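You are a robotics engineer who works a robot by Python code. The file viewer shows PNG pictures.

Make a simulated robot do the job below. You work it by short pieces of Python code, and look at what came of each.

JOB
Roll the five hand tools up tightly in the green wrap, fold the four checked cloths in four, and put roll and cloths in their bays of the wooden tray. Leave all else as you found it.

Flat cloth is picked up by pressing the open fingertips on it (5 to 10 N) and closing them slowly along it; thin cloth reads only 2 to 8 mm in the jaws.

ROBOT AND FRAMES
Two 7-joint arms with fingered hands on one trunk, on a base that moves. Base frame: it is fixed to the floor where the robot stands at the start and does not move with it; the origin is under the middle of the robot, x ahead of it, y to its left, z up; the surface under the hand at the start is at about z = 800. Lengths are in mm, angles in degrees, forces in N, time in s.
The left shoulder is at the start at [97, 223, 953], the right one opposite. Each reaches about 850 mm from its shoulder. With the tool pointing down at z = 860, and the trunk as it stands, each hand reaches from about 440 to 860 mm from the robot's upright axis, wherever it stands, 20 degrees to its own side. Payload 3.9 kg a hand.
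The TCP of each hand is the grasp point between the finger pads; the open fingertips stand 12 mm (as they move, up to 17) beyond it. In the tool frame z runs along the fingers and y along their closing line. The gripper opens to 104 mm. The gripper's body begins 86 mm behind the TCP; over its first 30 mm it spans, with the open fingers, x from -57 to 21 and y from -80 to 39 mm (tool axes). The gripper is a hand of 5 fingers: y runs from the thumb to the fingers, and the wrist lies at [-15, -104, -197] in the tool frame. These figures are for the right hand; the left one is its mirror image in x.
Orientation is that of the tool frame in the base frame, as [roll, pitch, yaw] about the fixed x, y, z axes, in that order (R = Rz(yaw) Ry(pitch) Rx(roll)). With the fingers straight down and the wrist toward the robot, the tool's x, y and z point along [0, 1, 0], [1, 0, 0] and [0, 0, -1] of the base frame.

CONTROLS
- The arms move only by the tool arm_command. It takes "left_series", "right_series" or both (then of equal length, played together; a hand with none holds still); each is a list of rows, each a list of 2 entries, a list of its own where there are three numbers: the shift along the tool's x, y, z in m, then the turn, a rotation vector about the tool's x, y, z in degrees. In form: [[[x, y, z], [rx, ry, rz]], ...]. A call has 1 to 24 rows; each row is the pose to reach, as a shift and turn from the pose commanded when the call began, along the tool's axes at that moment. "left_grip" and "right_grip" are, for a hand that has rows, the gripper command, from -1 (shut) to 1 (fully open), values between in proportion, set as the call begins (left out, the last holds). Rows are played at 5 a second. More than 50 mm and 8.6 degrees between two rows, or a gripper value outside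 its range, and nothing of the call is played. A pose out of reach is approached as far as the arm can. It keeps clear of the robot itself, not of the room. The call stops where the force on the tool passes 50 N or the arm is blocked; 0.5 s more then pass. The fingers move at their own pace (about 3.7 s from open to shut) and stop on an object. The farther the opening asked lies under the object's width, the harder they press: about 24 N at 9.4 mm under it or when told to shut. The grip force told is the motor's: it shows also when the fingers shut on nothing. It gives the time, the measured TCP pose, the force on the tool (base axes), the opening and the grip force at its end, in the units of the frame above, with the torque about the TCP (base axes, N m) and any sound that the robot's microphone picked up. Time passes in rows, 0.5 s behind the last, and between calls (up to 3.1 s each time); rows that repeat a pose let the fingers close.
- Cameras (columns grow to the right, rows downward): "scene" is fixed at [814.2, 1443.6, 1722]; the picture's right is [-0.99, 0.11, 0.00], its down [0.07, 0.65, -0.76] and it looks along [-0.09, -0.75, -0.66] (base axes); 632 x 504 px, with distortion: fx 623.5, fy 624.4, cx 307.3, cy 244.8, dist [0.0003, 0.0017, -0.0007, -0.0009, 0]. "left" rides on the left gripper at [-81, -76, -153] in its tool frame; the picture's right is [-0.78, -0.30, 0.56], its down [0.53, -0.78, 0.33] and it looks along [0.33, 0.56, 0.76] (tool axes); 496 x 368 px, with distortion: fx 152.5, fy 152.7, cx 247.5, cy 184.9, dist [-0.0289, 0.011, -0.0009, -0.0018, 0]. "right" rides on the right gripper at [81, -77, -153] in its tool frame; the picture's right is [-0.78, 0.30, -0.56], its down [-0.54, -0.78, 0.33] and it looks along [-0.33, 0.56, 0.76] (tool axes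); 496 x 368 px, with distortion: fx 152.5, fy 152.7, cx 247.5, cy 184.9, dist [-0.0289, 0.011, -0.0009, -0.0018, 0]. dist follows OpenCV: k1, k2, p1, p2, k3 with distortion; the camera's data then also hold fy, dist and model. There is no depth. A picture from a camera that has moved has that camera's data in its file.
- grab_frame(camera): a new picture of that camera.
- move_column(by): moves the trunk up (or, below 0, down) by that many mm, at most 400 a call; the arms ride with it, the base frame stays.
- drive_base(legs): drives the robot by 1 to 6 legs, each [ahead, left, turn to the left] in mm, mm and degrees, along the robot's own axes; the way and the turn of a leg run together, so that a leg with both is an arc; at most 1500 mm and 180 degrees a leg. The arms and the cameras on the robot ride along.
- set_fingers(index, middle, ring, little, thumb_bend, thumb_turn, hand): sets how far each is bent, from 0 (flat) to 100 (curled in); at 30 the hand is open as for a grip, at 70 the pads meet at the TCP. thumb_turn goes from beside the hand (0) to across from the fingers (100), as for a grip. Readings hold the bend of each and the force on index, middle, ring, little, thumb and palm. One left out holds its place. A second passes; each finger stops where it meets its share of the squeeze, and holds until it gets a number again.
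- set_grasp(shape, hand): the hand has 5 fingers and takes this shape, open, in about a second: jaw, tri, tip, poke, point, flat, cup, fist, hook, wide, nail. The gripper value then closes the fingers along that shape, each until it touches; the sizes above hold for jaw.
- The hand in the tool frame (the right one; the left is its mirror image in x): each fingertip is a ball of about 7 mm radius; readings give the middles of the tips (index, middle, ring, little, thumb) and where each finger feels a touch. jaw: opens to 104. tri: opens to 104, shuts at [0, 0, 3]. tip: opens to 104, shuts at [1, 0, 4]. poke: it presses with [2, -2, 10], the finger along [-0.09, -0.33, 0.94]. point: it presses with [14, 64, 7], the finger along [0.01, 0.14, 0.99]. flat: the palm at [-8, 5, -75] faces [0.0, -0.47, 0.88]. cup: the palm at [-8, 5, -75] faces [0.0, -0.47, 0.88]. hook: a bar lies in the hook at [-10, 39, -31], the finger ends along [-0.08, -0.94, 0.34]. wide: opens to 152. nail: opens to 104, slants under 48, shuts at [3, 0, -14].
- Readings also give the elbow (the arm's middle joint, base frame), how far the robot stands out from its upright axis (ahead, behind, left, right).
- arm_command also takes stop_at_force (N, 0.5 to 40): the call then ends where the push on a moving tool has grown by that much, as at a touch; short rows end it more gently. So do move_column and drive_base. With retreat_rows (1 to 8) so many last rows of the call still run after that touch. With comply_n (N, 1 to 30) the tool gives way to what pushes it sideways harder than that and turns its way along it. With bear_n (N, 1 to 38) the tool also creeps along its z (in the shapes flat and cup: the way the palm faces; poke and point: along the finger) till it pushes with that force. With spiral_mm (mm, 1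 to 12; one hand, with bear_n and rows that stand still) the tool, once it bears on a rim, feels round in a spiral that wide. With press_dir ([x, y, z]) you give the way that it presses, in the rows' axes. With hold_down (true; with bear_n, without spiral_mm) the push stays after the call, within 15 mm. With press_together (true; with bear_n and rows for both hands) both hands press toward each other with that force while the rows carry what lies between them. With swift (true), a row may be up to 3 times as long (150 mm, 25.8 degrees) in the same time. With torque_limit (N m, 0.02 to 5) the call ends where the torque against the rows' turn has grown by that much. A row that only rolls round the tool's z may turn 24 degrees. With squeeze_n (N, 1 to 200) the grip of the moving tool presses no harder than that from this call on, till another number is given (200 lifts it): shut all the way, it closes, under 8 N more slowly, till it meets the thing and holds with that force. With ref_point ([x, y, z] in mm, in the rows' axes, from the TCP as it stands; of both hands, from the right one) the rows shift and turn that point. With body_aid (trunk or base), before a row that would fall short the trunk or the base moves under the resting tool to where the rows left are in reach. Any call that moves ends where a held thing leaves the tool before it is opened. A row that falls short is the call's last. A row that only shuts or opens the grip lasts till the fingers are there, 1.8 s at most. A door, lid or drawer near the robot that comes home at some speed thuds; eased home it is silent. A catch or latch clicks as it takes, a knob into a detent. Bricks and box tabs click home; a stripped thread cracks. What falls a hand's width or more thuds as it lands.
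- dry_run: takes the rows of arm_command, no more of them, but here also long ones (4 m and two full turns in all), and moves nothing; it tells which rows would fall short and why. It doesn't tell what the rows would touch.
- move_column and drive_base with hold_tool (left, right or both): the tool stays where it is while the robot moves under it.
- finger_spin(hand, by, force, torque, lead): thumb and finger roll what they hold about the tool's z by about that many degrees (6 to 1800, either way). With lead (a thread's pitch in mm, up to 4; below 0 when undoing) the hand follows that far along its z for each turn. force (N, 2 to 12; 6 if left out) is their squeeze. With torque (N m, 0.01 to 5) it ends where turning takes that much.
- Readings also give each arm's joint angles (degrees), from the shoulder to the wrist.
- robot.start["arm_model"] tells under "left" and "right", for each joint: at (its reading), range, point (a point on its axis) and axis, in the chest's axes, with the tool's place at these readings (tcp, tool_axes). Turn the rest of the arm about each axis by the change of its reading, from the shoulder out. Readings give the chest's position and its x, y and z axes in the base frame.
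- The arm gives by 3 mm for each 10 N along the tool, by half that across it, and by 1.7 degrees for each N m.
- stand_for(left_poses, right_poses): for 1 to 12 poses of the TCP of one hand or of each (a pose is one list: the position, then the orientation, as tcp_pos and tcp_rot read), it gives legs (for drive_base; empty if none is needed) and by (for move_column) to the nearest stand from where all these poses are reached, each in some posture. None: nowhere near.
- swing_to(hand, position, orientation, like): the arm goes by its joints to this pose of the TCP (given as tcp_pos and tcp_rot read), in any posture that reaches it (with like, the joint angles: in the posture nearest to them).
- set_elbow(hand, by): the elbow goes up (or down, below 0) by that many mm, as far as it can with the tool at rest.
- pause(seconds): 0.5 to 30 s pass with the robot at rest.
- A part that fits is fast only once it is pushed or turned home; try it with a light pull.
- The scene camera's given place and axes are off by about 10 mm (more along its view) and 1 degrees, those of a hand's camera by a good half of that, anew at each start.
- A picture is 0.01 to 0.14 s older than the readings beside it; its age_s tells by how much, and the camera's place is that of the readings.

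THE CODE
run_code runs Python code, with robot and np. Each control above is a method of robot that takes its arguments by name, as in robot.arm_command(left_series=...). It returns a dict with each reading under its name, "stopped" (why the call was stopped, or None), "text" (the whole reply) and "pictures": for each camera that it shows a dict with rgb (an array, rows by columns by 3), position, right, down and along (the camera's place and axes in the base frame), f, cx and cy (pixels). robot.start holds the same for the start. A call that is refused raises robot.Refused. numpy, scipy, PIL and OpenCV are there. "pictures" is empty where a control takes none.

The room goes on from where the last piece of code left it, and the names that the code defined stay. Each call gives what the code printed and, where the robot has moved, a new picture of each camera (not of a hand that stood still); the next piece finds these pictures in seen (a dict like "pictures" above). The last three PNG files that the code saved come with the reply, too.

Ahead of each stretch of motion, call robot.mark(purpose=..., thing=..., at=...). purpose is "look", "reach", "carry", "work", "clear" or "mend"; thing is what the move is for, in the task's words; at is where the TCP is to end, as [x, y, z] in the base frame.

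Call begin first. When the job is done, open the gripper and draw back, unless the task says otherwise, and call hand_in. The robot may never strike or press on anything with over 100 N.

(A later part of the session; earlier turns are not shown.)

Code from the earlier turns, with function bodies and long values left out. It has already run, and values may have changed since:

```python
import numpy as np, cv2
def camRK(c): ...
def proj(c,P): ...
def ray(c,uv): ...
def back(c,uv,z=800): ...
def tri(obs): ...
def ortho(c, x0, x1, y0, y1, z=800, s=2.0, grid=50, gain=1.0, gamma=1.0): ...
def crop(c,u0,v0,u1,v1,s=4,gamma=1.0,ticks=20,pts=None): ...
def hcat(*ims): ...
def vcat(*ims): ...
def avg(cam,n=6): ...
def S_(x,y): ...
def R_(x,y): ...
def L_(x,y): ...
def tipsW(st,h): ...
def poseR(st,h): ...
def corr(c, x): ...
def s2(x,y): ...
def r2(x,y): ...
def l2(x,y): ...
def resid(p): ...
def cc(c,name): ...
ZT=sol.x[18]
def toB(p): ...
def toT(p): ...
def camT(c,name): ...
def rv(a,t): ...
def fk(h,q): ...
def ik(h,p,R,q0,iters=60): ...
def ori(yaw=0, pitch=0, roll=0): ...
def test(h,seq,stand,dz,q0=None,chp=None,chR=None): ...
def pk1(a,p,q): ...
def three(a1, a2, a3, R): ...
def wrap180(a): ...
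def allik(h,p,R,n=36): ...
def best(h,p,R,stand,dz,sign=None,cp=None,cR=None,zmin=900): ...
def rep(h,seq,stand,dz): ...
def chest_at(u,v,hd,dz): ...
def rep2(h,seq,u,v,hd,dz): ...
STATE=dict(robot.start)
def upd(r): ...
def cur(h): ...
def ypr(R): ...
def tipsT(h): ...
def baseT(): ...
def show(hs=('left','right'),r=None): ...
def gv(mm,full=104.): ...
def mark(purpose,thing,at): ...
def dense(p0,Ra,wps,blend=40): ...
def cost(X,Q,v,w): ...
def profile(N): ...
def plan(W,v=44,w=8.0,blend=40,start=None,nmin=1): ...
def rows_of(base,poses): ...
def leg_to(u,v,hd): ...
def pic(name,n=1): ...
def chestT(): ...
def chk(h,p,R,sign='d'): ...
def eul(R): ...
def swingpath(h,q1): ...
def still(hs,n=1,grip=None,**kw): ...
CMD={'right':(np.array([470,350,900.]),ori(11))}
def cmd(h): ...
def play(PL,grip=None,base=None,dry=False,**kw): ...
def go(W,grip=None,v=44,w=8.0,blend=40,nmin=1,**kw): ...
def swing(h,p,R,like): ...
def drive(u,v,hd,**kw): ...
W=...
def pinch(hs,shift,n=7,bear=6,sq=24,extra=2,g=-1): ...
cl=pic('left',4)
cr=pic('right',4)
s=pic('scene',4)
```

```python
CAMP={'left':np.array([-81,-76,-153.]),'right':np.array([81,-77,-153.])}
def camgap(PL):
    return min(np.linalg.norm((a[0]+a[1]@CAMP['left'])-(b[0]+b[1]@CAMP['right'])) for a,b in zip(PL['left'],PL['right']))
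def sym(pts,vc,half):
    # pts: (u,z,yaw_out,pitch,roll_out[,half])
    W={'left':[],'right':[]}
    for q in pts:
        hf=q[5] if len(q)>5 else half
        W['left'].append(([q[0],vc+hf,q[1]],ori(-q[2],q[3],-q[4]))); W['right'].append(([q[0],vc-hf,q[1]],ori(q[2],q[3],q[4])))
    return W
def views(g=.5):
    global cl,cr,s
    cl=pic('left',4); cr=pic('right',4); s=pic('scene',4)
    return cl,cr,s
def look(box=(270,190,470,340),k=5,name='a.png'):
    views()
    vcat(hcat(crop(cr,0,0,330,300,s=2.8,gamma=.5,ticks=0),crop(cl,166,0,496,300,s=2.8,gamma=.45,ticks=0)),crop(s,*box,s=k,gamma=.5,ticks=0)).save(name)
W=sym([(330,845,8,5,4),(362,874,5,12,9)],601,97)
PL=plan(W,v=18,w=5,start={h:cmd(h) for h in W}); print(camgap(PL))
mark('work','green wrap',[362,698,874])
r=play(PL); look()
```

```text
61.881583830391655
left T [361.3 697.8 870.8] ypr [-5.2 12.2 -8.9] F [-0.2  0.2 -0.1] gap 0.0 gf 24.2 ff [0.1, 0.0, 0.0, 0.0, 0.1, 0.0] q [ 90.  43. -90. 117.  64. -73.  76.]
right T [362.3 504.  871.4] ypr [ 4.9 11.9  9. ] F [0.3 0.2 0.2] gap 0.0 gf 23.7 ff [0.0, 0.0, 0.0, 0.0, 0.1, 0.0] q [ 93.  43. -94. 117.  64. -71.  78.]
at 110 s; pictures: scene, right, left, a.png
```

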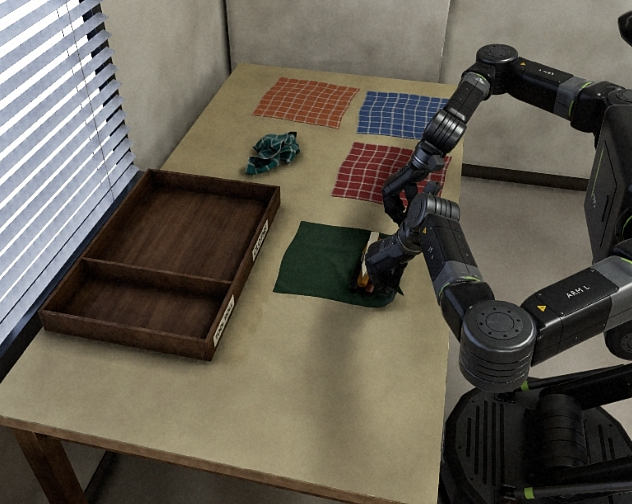

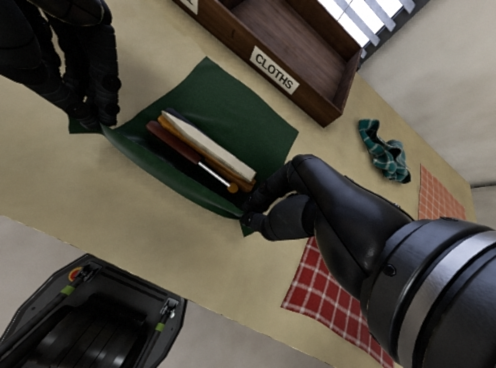

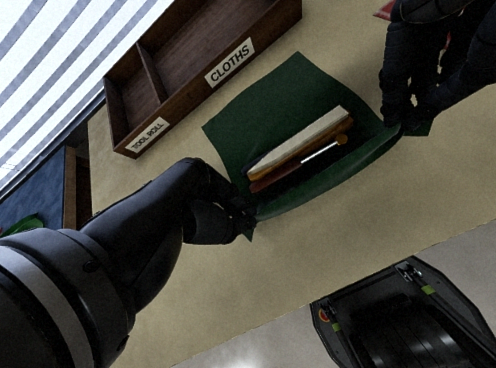

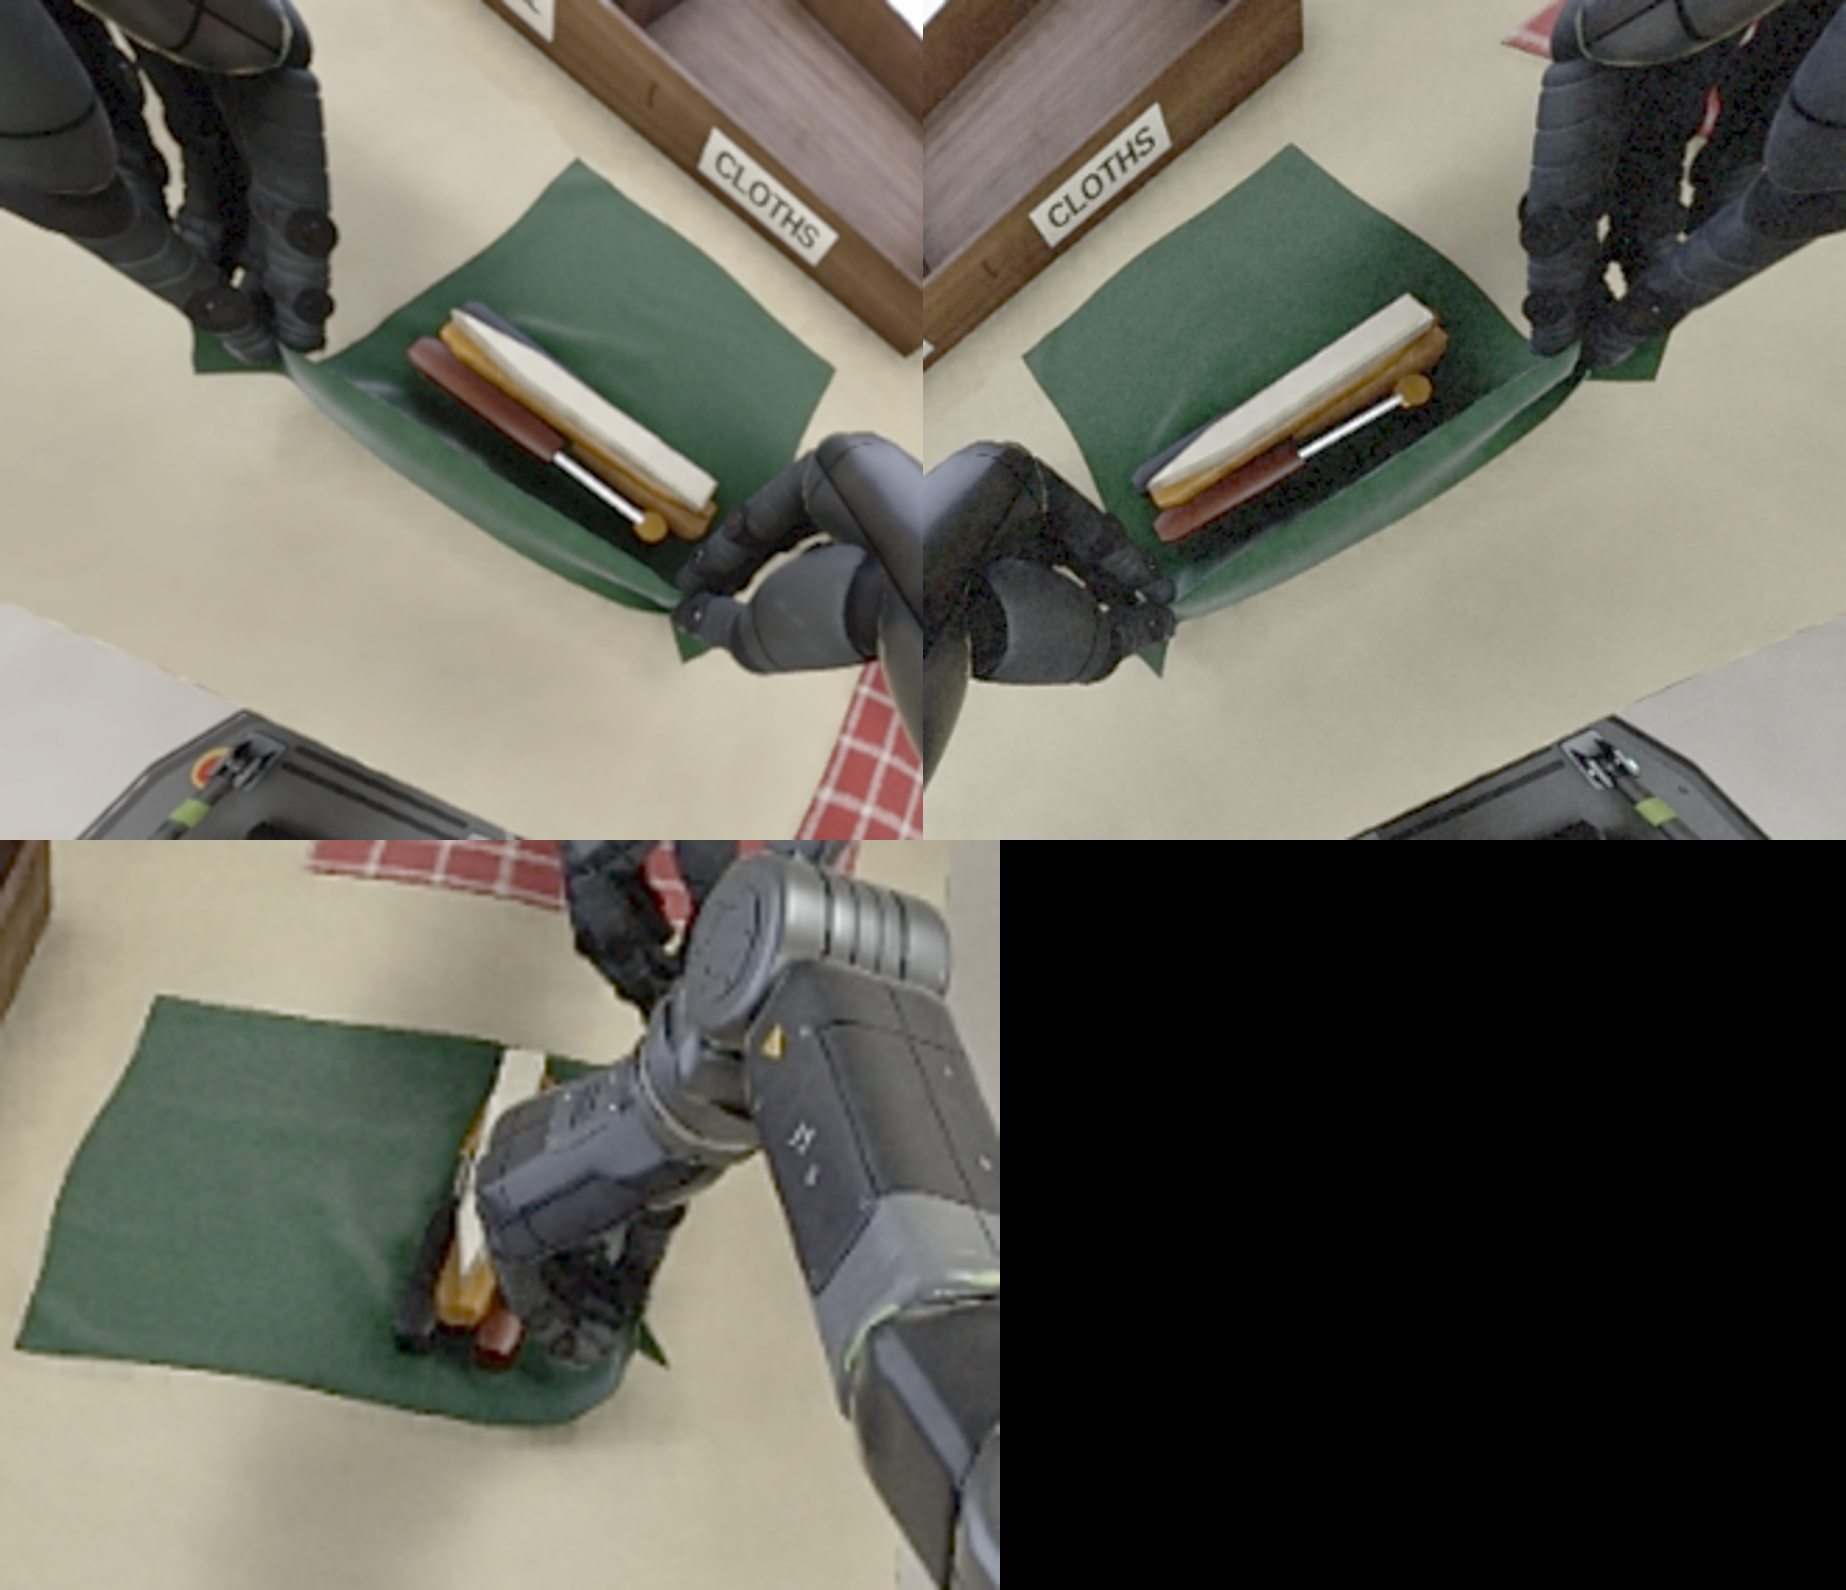

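```python
W=sym([(400,884,2,24,13),(436,875,0,38,13),(458,850,0,50,13)],601,98)
PL=plan(W,v=18,w=5,blend=20,start={h:cmd(h) for h in W}); print(camgap(PL))
d=play(PL,dry=True)
if 'every row' in d['text']:
    mark('work','green wrap',[458,699,850])
    r=play(PL); look()
```

```text
92.22758154922991
dry 10 every row is in reach
left fingertips at the last pose, as now bent (base frame): [[649.0, 517.0, 840.0], [650.0, 534.0, 840.0], [655.0, 550.0, 842.0], [667.0, 565.0, 846.0], [643.0, 525.0, 849.0]]
right fingertips at the last pose, as now bent (base frame): [[594.0, 343.0, 842.0], [585.0, 330.0, 841.0], [577.0, 312.0, 844.0], [580.0, 293.0, 847.0], [585.0, 339.0, 851.0]]
left T [457.5 699.  846.1] ypr [ -0.   50.1 -13. ] F [-0.5  0.  -0.2] gap 0.0 gf 24.0 ff [0.1, 0.0, 0.1, 0.0, 0.0, 0.1] q [ 87.  17. -86.  49.  98. -91.  40.]
right T [457.2 503.  846.6] ypr [-0.1 50.  13. ] F [0.5 1.4 0.8] gap 0.0 gf 24.3 ff [0.2, 0.0, 0.0, 0.1, 0.1, 0.0] q [ 88.  17. -88.  49. 100. -90.  40.]
at 112 s; pictures: scene, right, left, a.png
```

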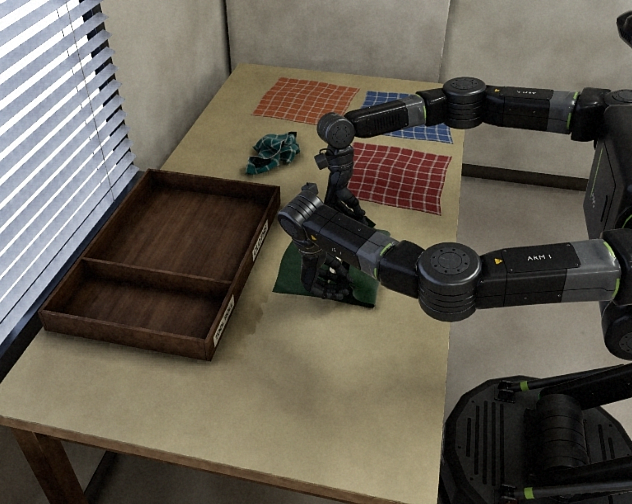

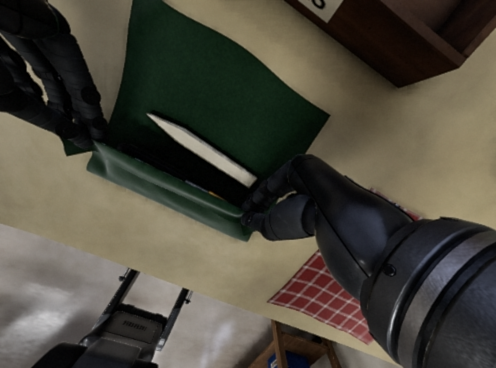

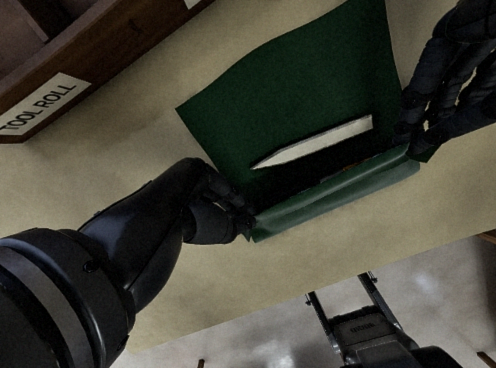

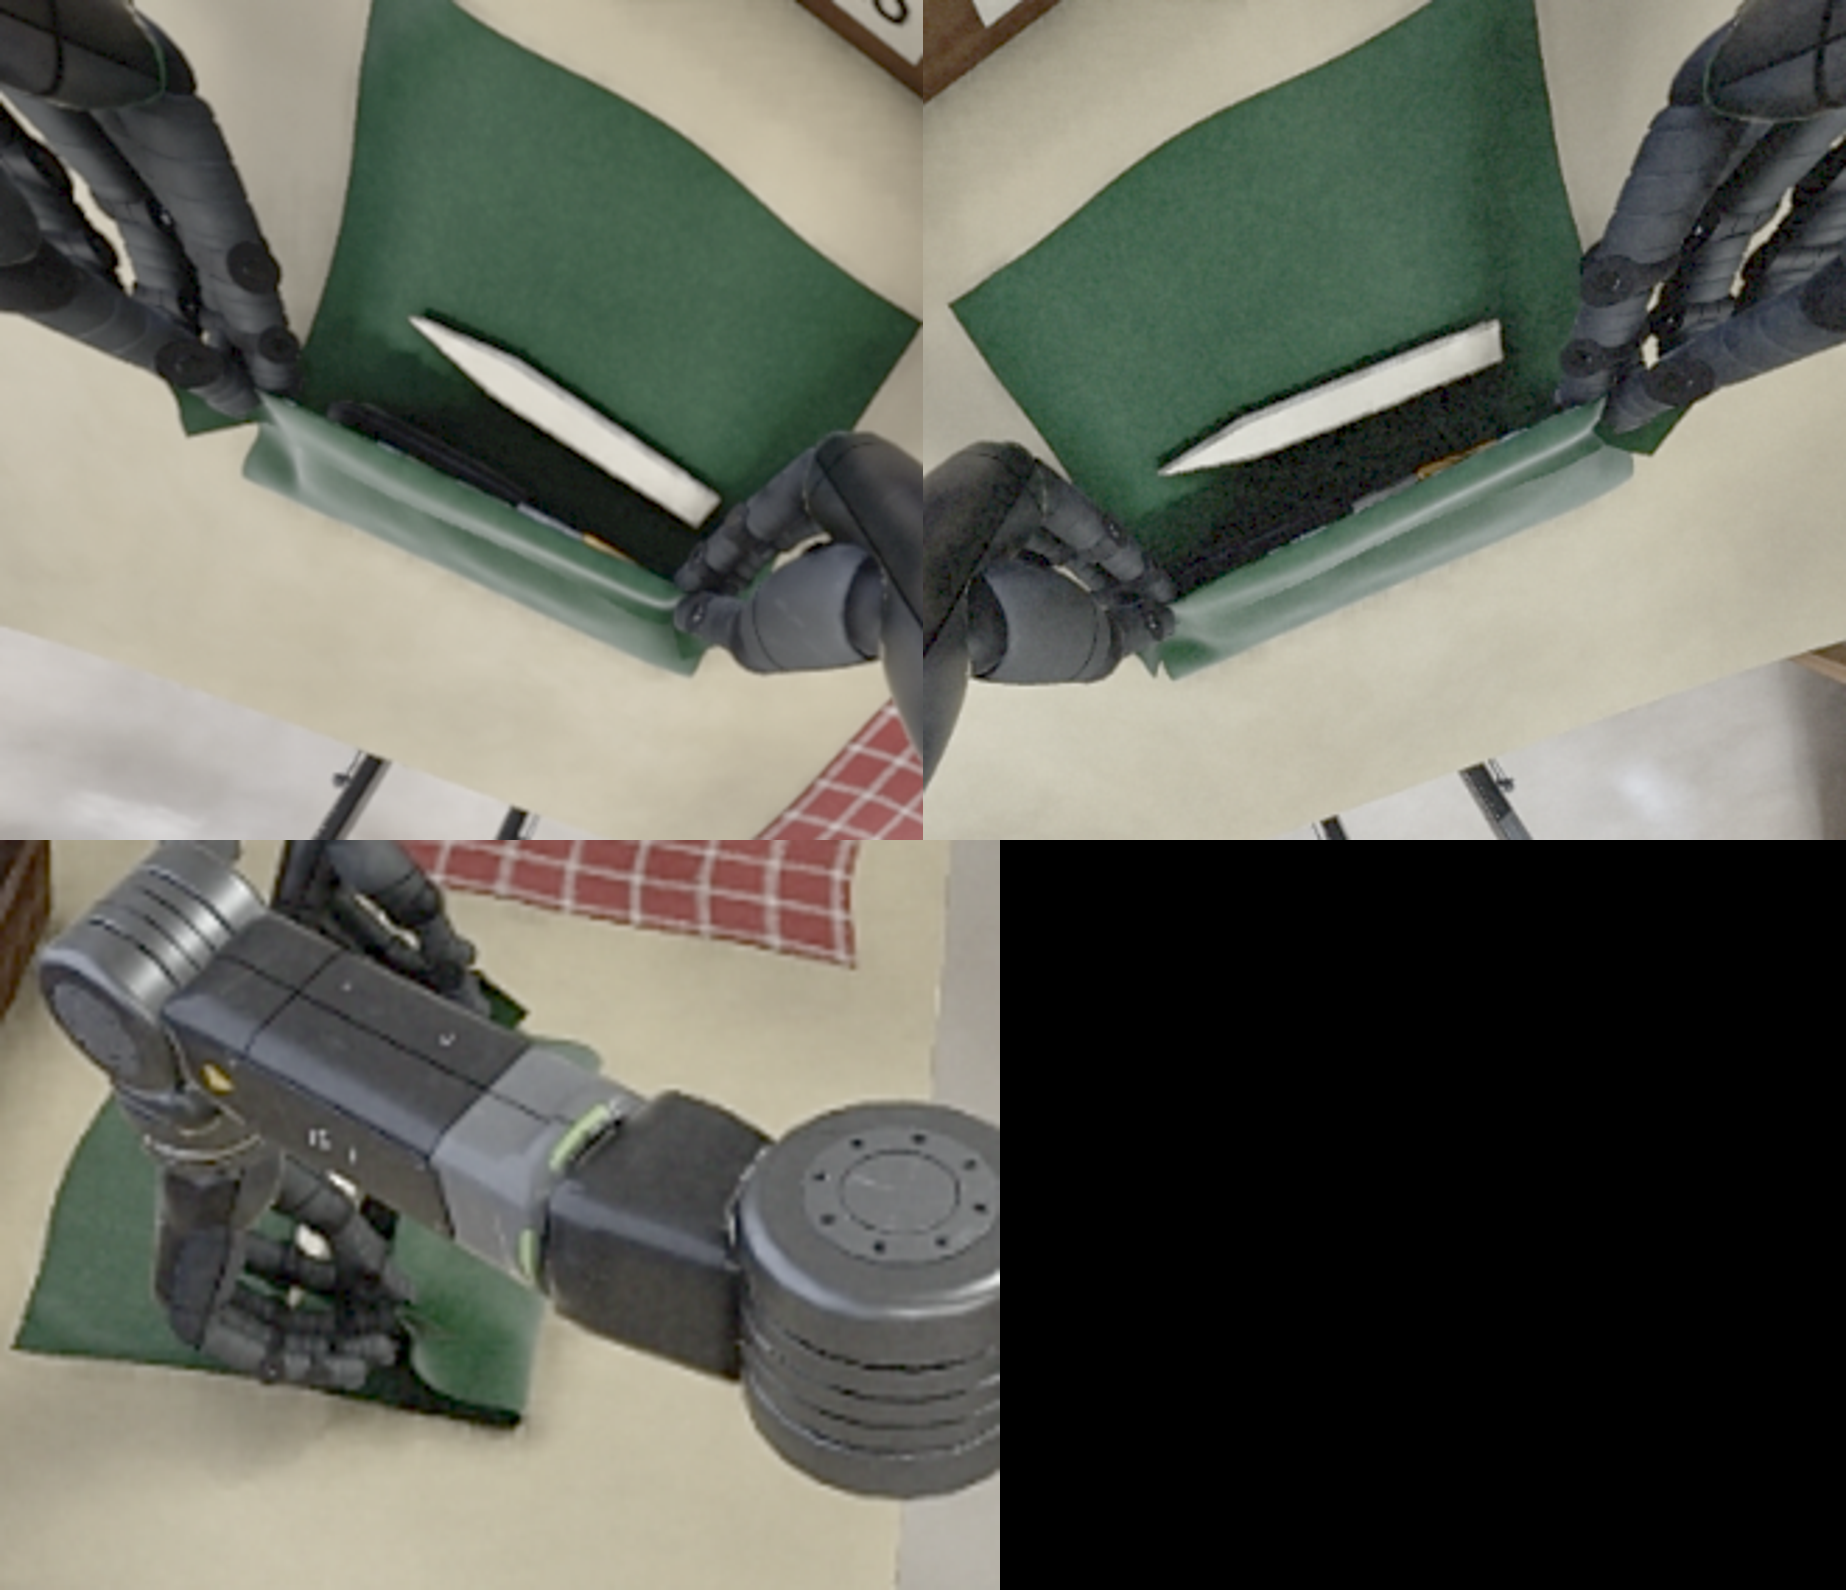

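```python
vcat(hcat(ortho(cl,360,640,440,760,z=ZT+11,s=3,gamma=.45,grid=20),ortho(cr,360,640,440,760,z=ZT+11,s=3,gamma=.5,grid=20)),
hcat(ortho(cl,370,500,440,760,z=ZT+42,s=3,gamma=.45,grid=20),ortho(cr,370,500,440,760,z=ZT+42,s=3,gamma=.5,grid=20))).save('o1.png')
print(tipsT('left'),tipsT('right'))
```

```text
[[458.7 691.9 840.2]
 [452.7 708.2 839.7]
 [453.3 725.4 842.6]
 [459.7 743.6 846.1]
 [450.  697.3 847.9]] [[457.3 509.5 841.3]
 [452.7 495.5 841.2]
 [451.3 475.9 843.5]
 [460.1 457.4 846.1]
 [450.2 503.2 849.8]]
at 112 s; pictures: o1.png
```

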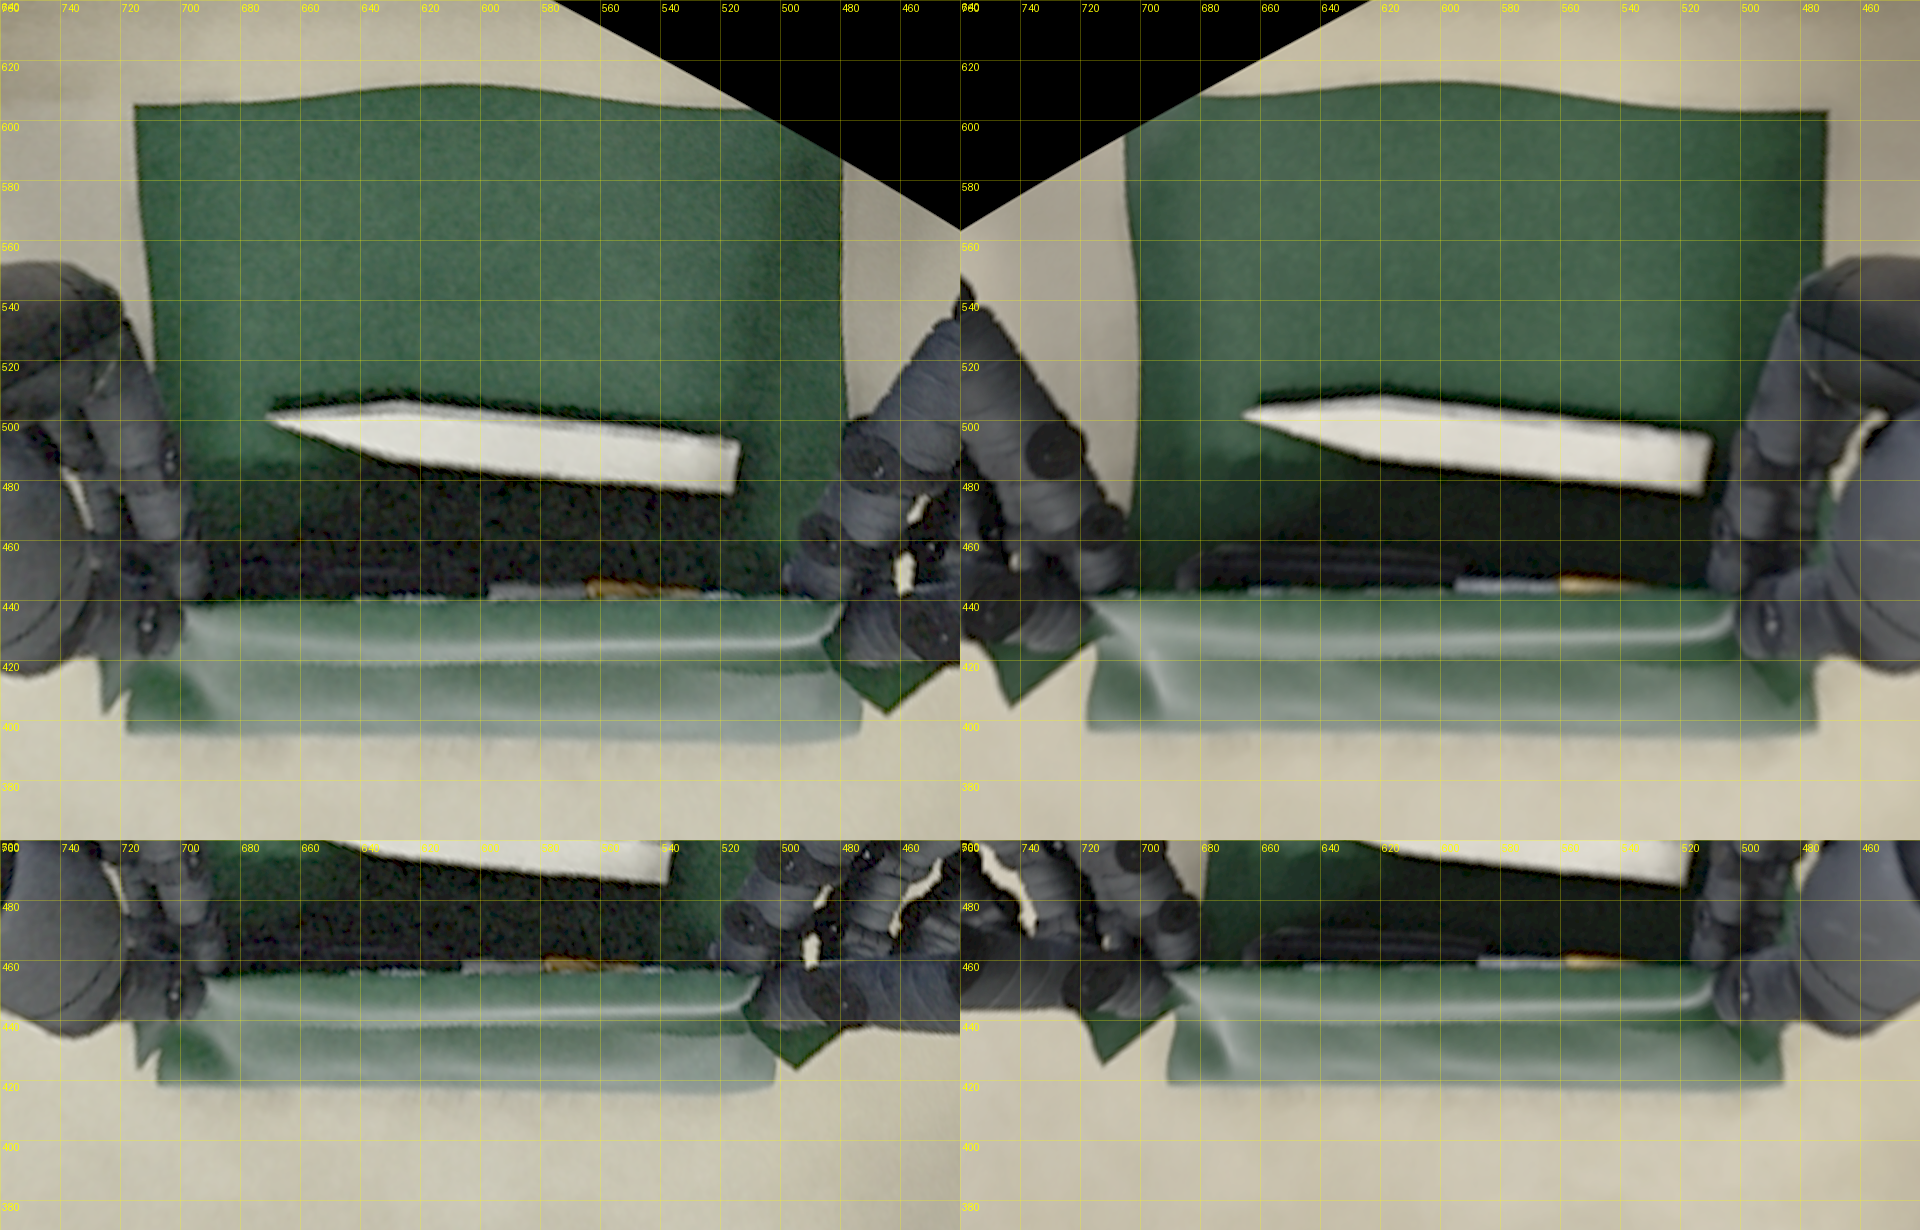

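```python
W=sym([(461,838,0,50,13)],601,98)
r=go(W,v=8)
mark('clear','green wrap',[495,715,865])
r=still(['left','right'],1,{'left':gv(22),'right':gv(22)})
r=go(sym([(478,842,0,50,13,106),(500,868,0,46,13,114)],601,98),v=14,blend=10)
look()
```

```text
left T [460.8 698.5 834. ] ypr [ -0.   50.1 -13. ] F [-0.7  0.3  0. ] gap 0.0 gf 23.7 ff [0.1, 0.1, 0.0, 0.0, 0.0, 0.0] q [ 86.  16. -86.  46.  98. -90.  39.]
right T [461.2 502.9 834.3] ypr [-0.1 50.  13. ] F [0.6 1.5 1. ] gap 0.0 gf 24.1 ff [0.1, 0.0, 0.1, 0.0, 0.1, 0.0] q [ 87.  16. -88.  46. 100. -90.  39.]
left T [461.  698.9 834.2] ypr [ -0.   50.1 -13. ] F [-0.5  0.6 -0.4] gap 20.6 gf 0.1 ff [0.0, 0.0, 0.0, 0.0, 0.0, 0.0] q [ 86.  16. -86.  46.  98. -90.  39.]
right T [461.1 502.8 834.5] ypr [-0.1 50.  13. ] F [0.5 1.3 0.8] gap 22.8 gf 0.0 ff [0.3, 0.1, 0.0, 0.0, 0.1, 0.1] q [ 87.  16. -88.  46. 100. -90.  39.]
left T [499.1 714.2 864.4] ypr [  0.3  46.2 -12.6] F [-0.6  0.5 -0.3] gap 21.0 gf 0.1 ff [0.0, 0.0, 0.0, 0.1, 0.0, 0.0] q [ 90.  12. -85.  34.  96. -92.  31.]
right T [499.9 486.4 864.5] ypr [-0.3 46.  12.9] F [0.5 0.7 0.8] gap 22.8 gf 0.0 ff [0.0, 0.0, 0.0, 0.0, 0.0, 0.0] q [ 90.  12. -87.  34.  98. -91.  31.]
at 117 s; pictures: scene, right, left, a.png
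```

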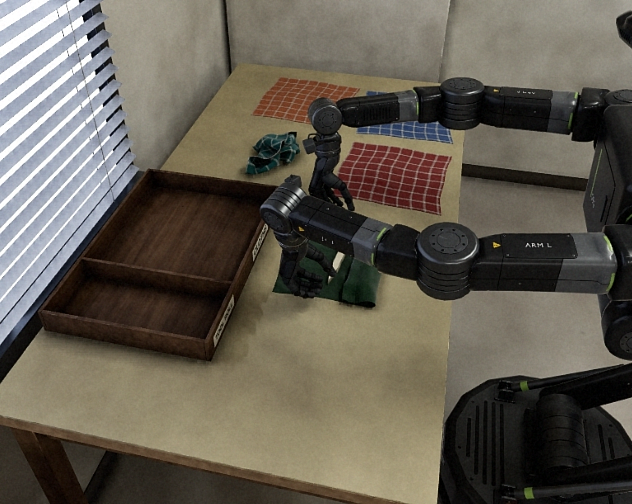

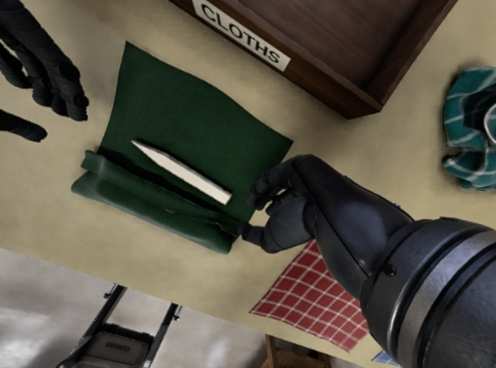

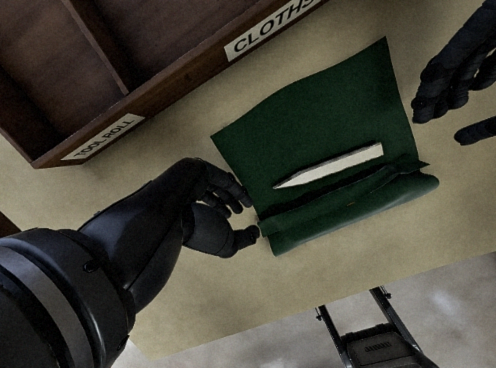

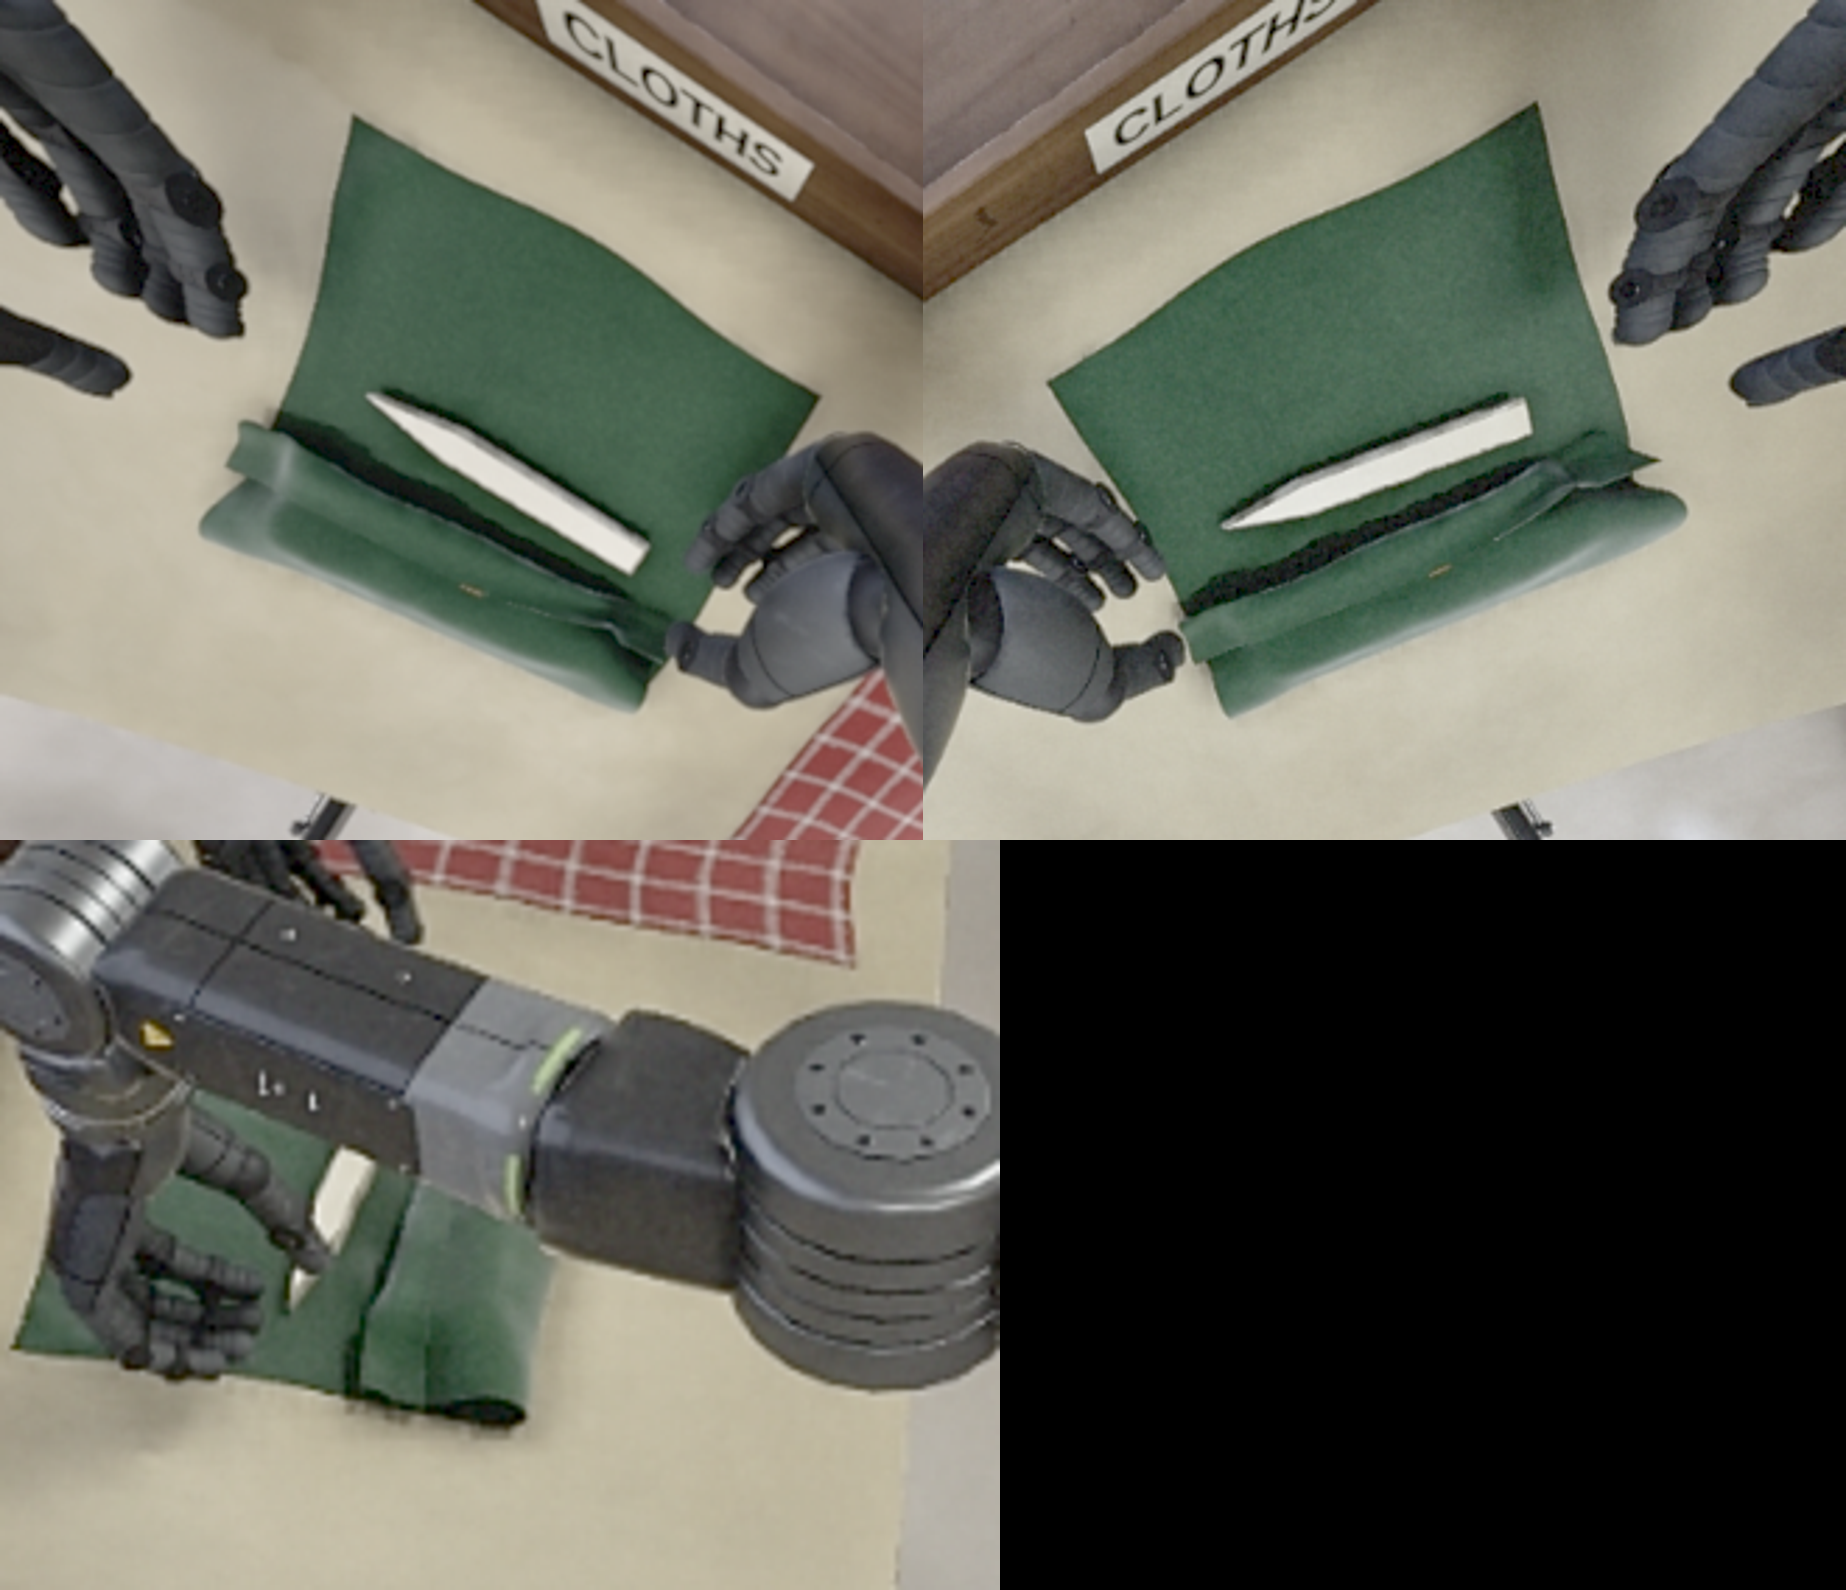

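```python
vcat(*[hcat(*[ortho(c,370,520,450,750,z=ZT+dz,s=2.1,gamma=.45,grid=20) for c in (s,cl,cr)]) for dz in (10,20,30)]).save('o1.png')
print(cl['position'],cr['position'])
crop(cr,60,120,260,270,s=8,gamma=.45,ticks=0).save('a.png')
```

```text
[ 568.   668.1 1030.1] [ 567.3  530.9 1033.2]
at 117 s; pictures: o1.png, a.png
```

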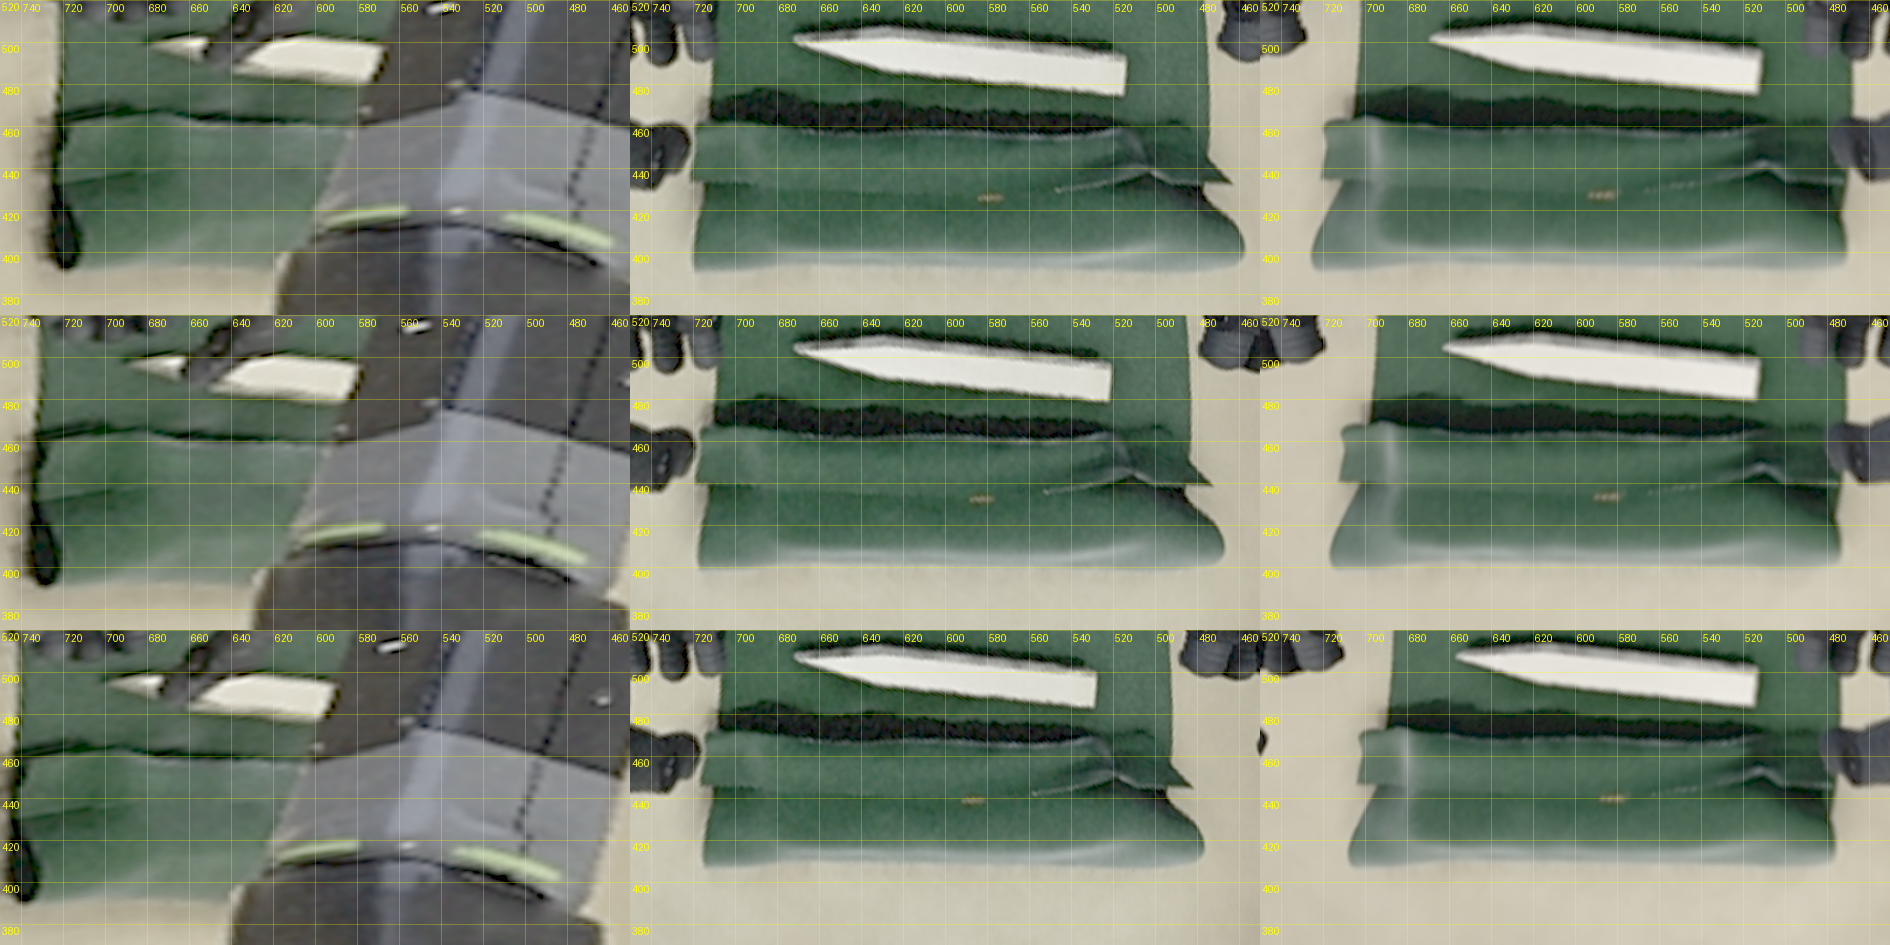

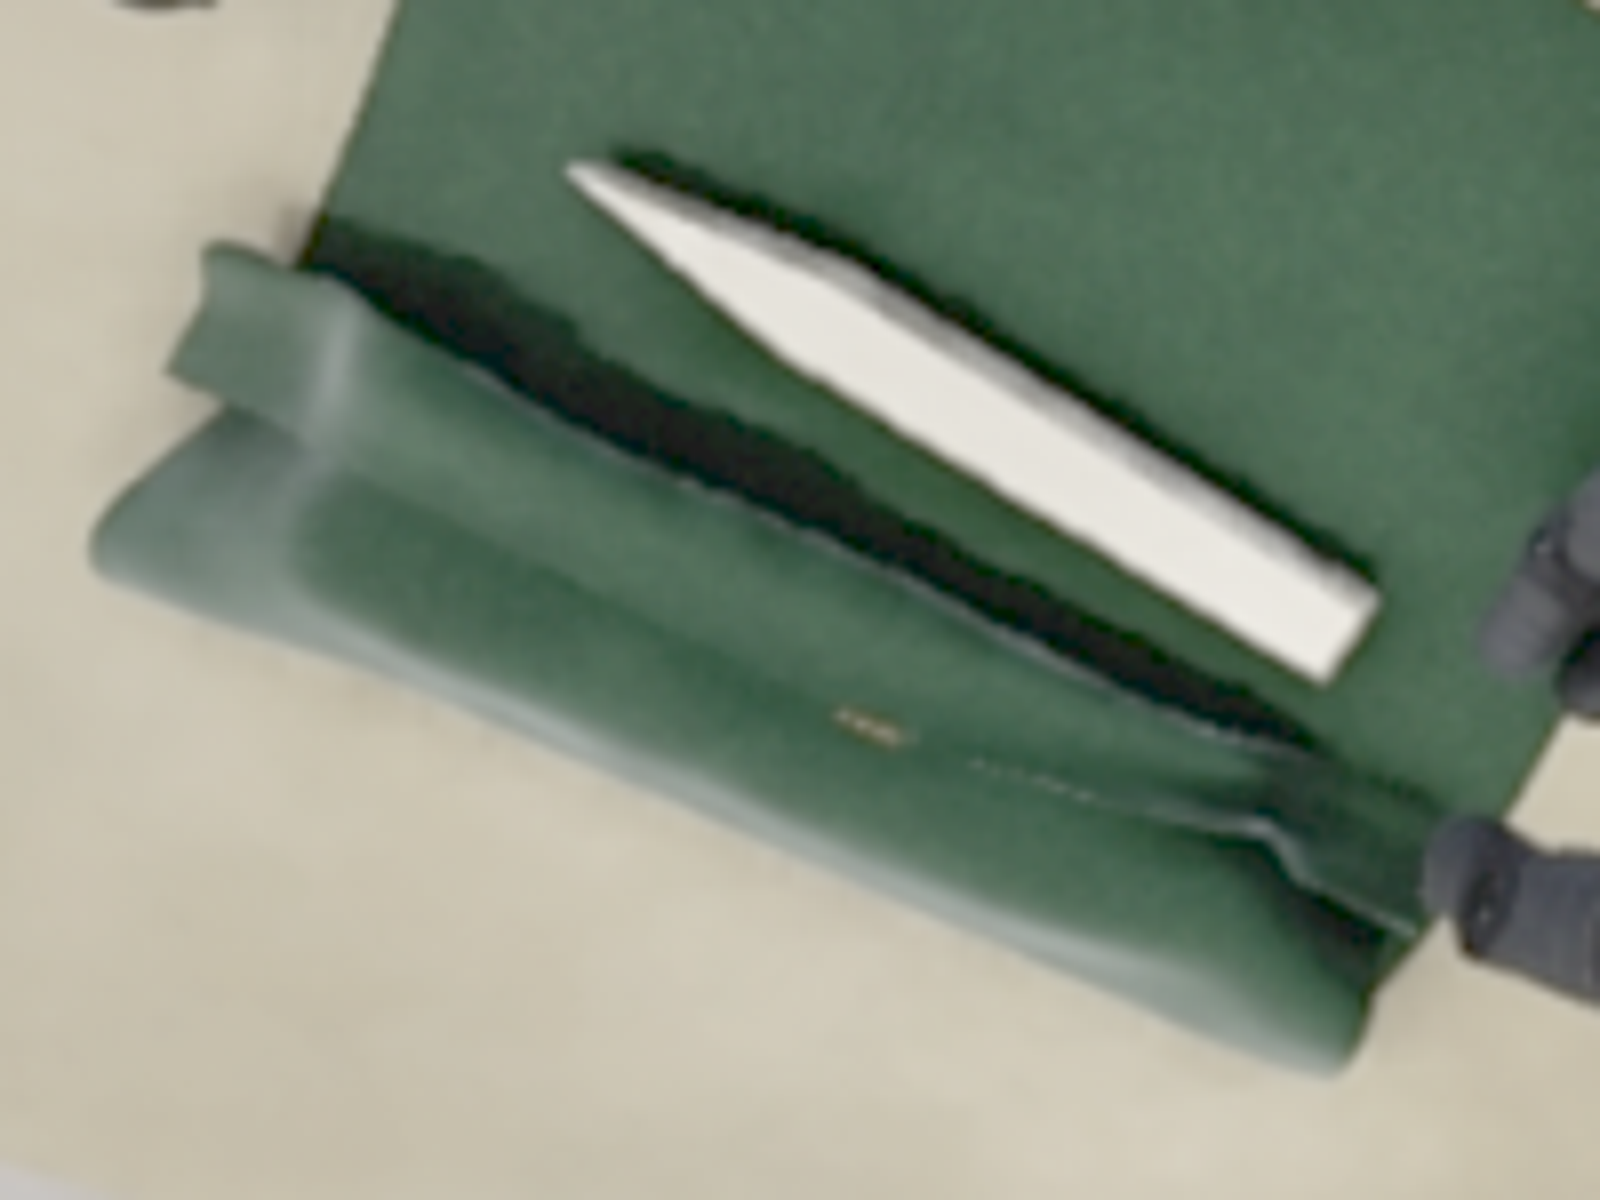

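```python
import time; t0=time.time()
mark('mend','white flat hand tool',[533,610,814])
W={'right':[([520,560,865],ori(0,20,10)),([533,610,845],ori(0,0,8)),([533,610,818],None)],'left':[([480,760,875],ori(0,30,-13))]}
PL=plan(W,v=30,start={h:cmd(h) for h in W}); print(camgap(PL))
r=play(PL)
r=still(['right'],4,bear_n=3); CMD.pop('right',None)
print(tipsT('right')); print(time.time()-t0,STATE['time_s'])
cl=pic('left',4); cr=pic('right',4)
hcat(crop(cl,166,30,496,300,s=3,gamma=.45,ticks=0),crop(cr,60,90,330,368,s=3,gamma=.45,ticks=0)).save('a.png')
```

```text
76.97373966369828
right T [532.8 608.9 815.5] ypr [0.  0.3 7.9] F [ 0.2 -0.2 -0.4] gap 22.8 gf 0.0 ff [0.0, 0.1, 0.0, 0.1, 0.0, 0.0] q [  92.   14. -104.   75.   55.  -55.   80.]
left T [479.5 759.1 871.4] ypr [ -0.3  30.5 -13.1] F [-0.4  0.6 -0.3] gap 21.0 gf 0.1 ff [0.1, 0.0, 0.1, 0.0, 0.1, 0.1] q [ 91.  34. -87.  72.  90. -77.  45.]
right T [533.8 609.5 813.4] ypr [0.  0.1 7.8] F [ 0.6 -0.4  3. ] gap 22.8 gf 0.0 ff [0.0, 0.2, 0.0, 0.0, 0.0, 0.0] q [  91.   13. -104.   74.   54.  -55.   80.]
[[552.4 615.4 810.6]
 [552.2 599.2 809. ]
 [552.4 582.3 809.6]
 [555.4 565.4 819.5]
 [515.5 609.7 810.6]]
10.101180791854858 120.8
at 121 s; pictures: scene, right, left, a.png
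```

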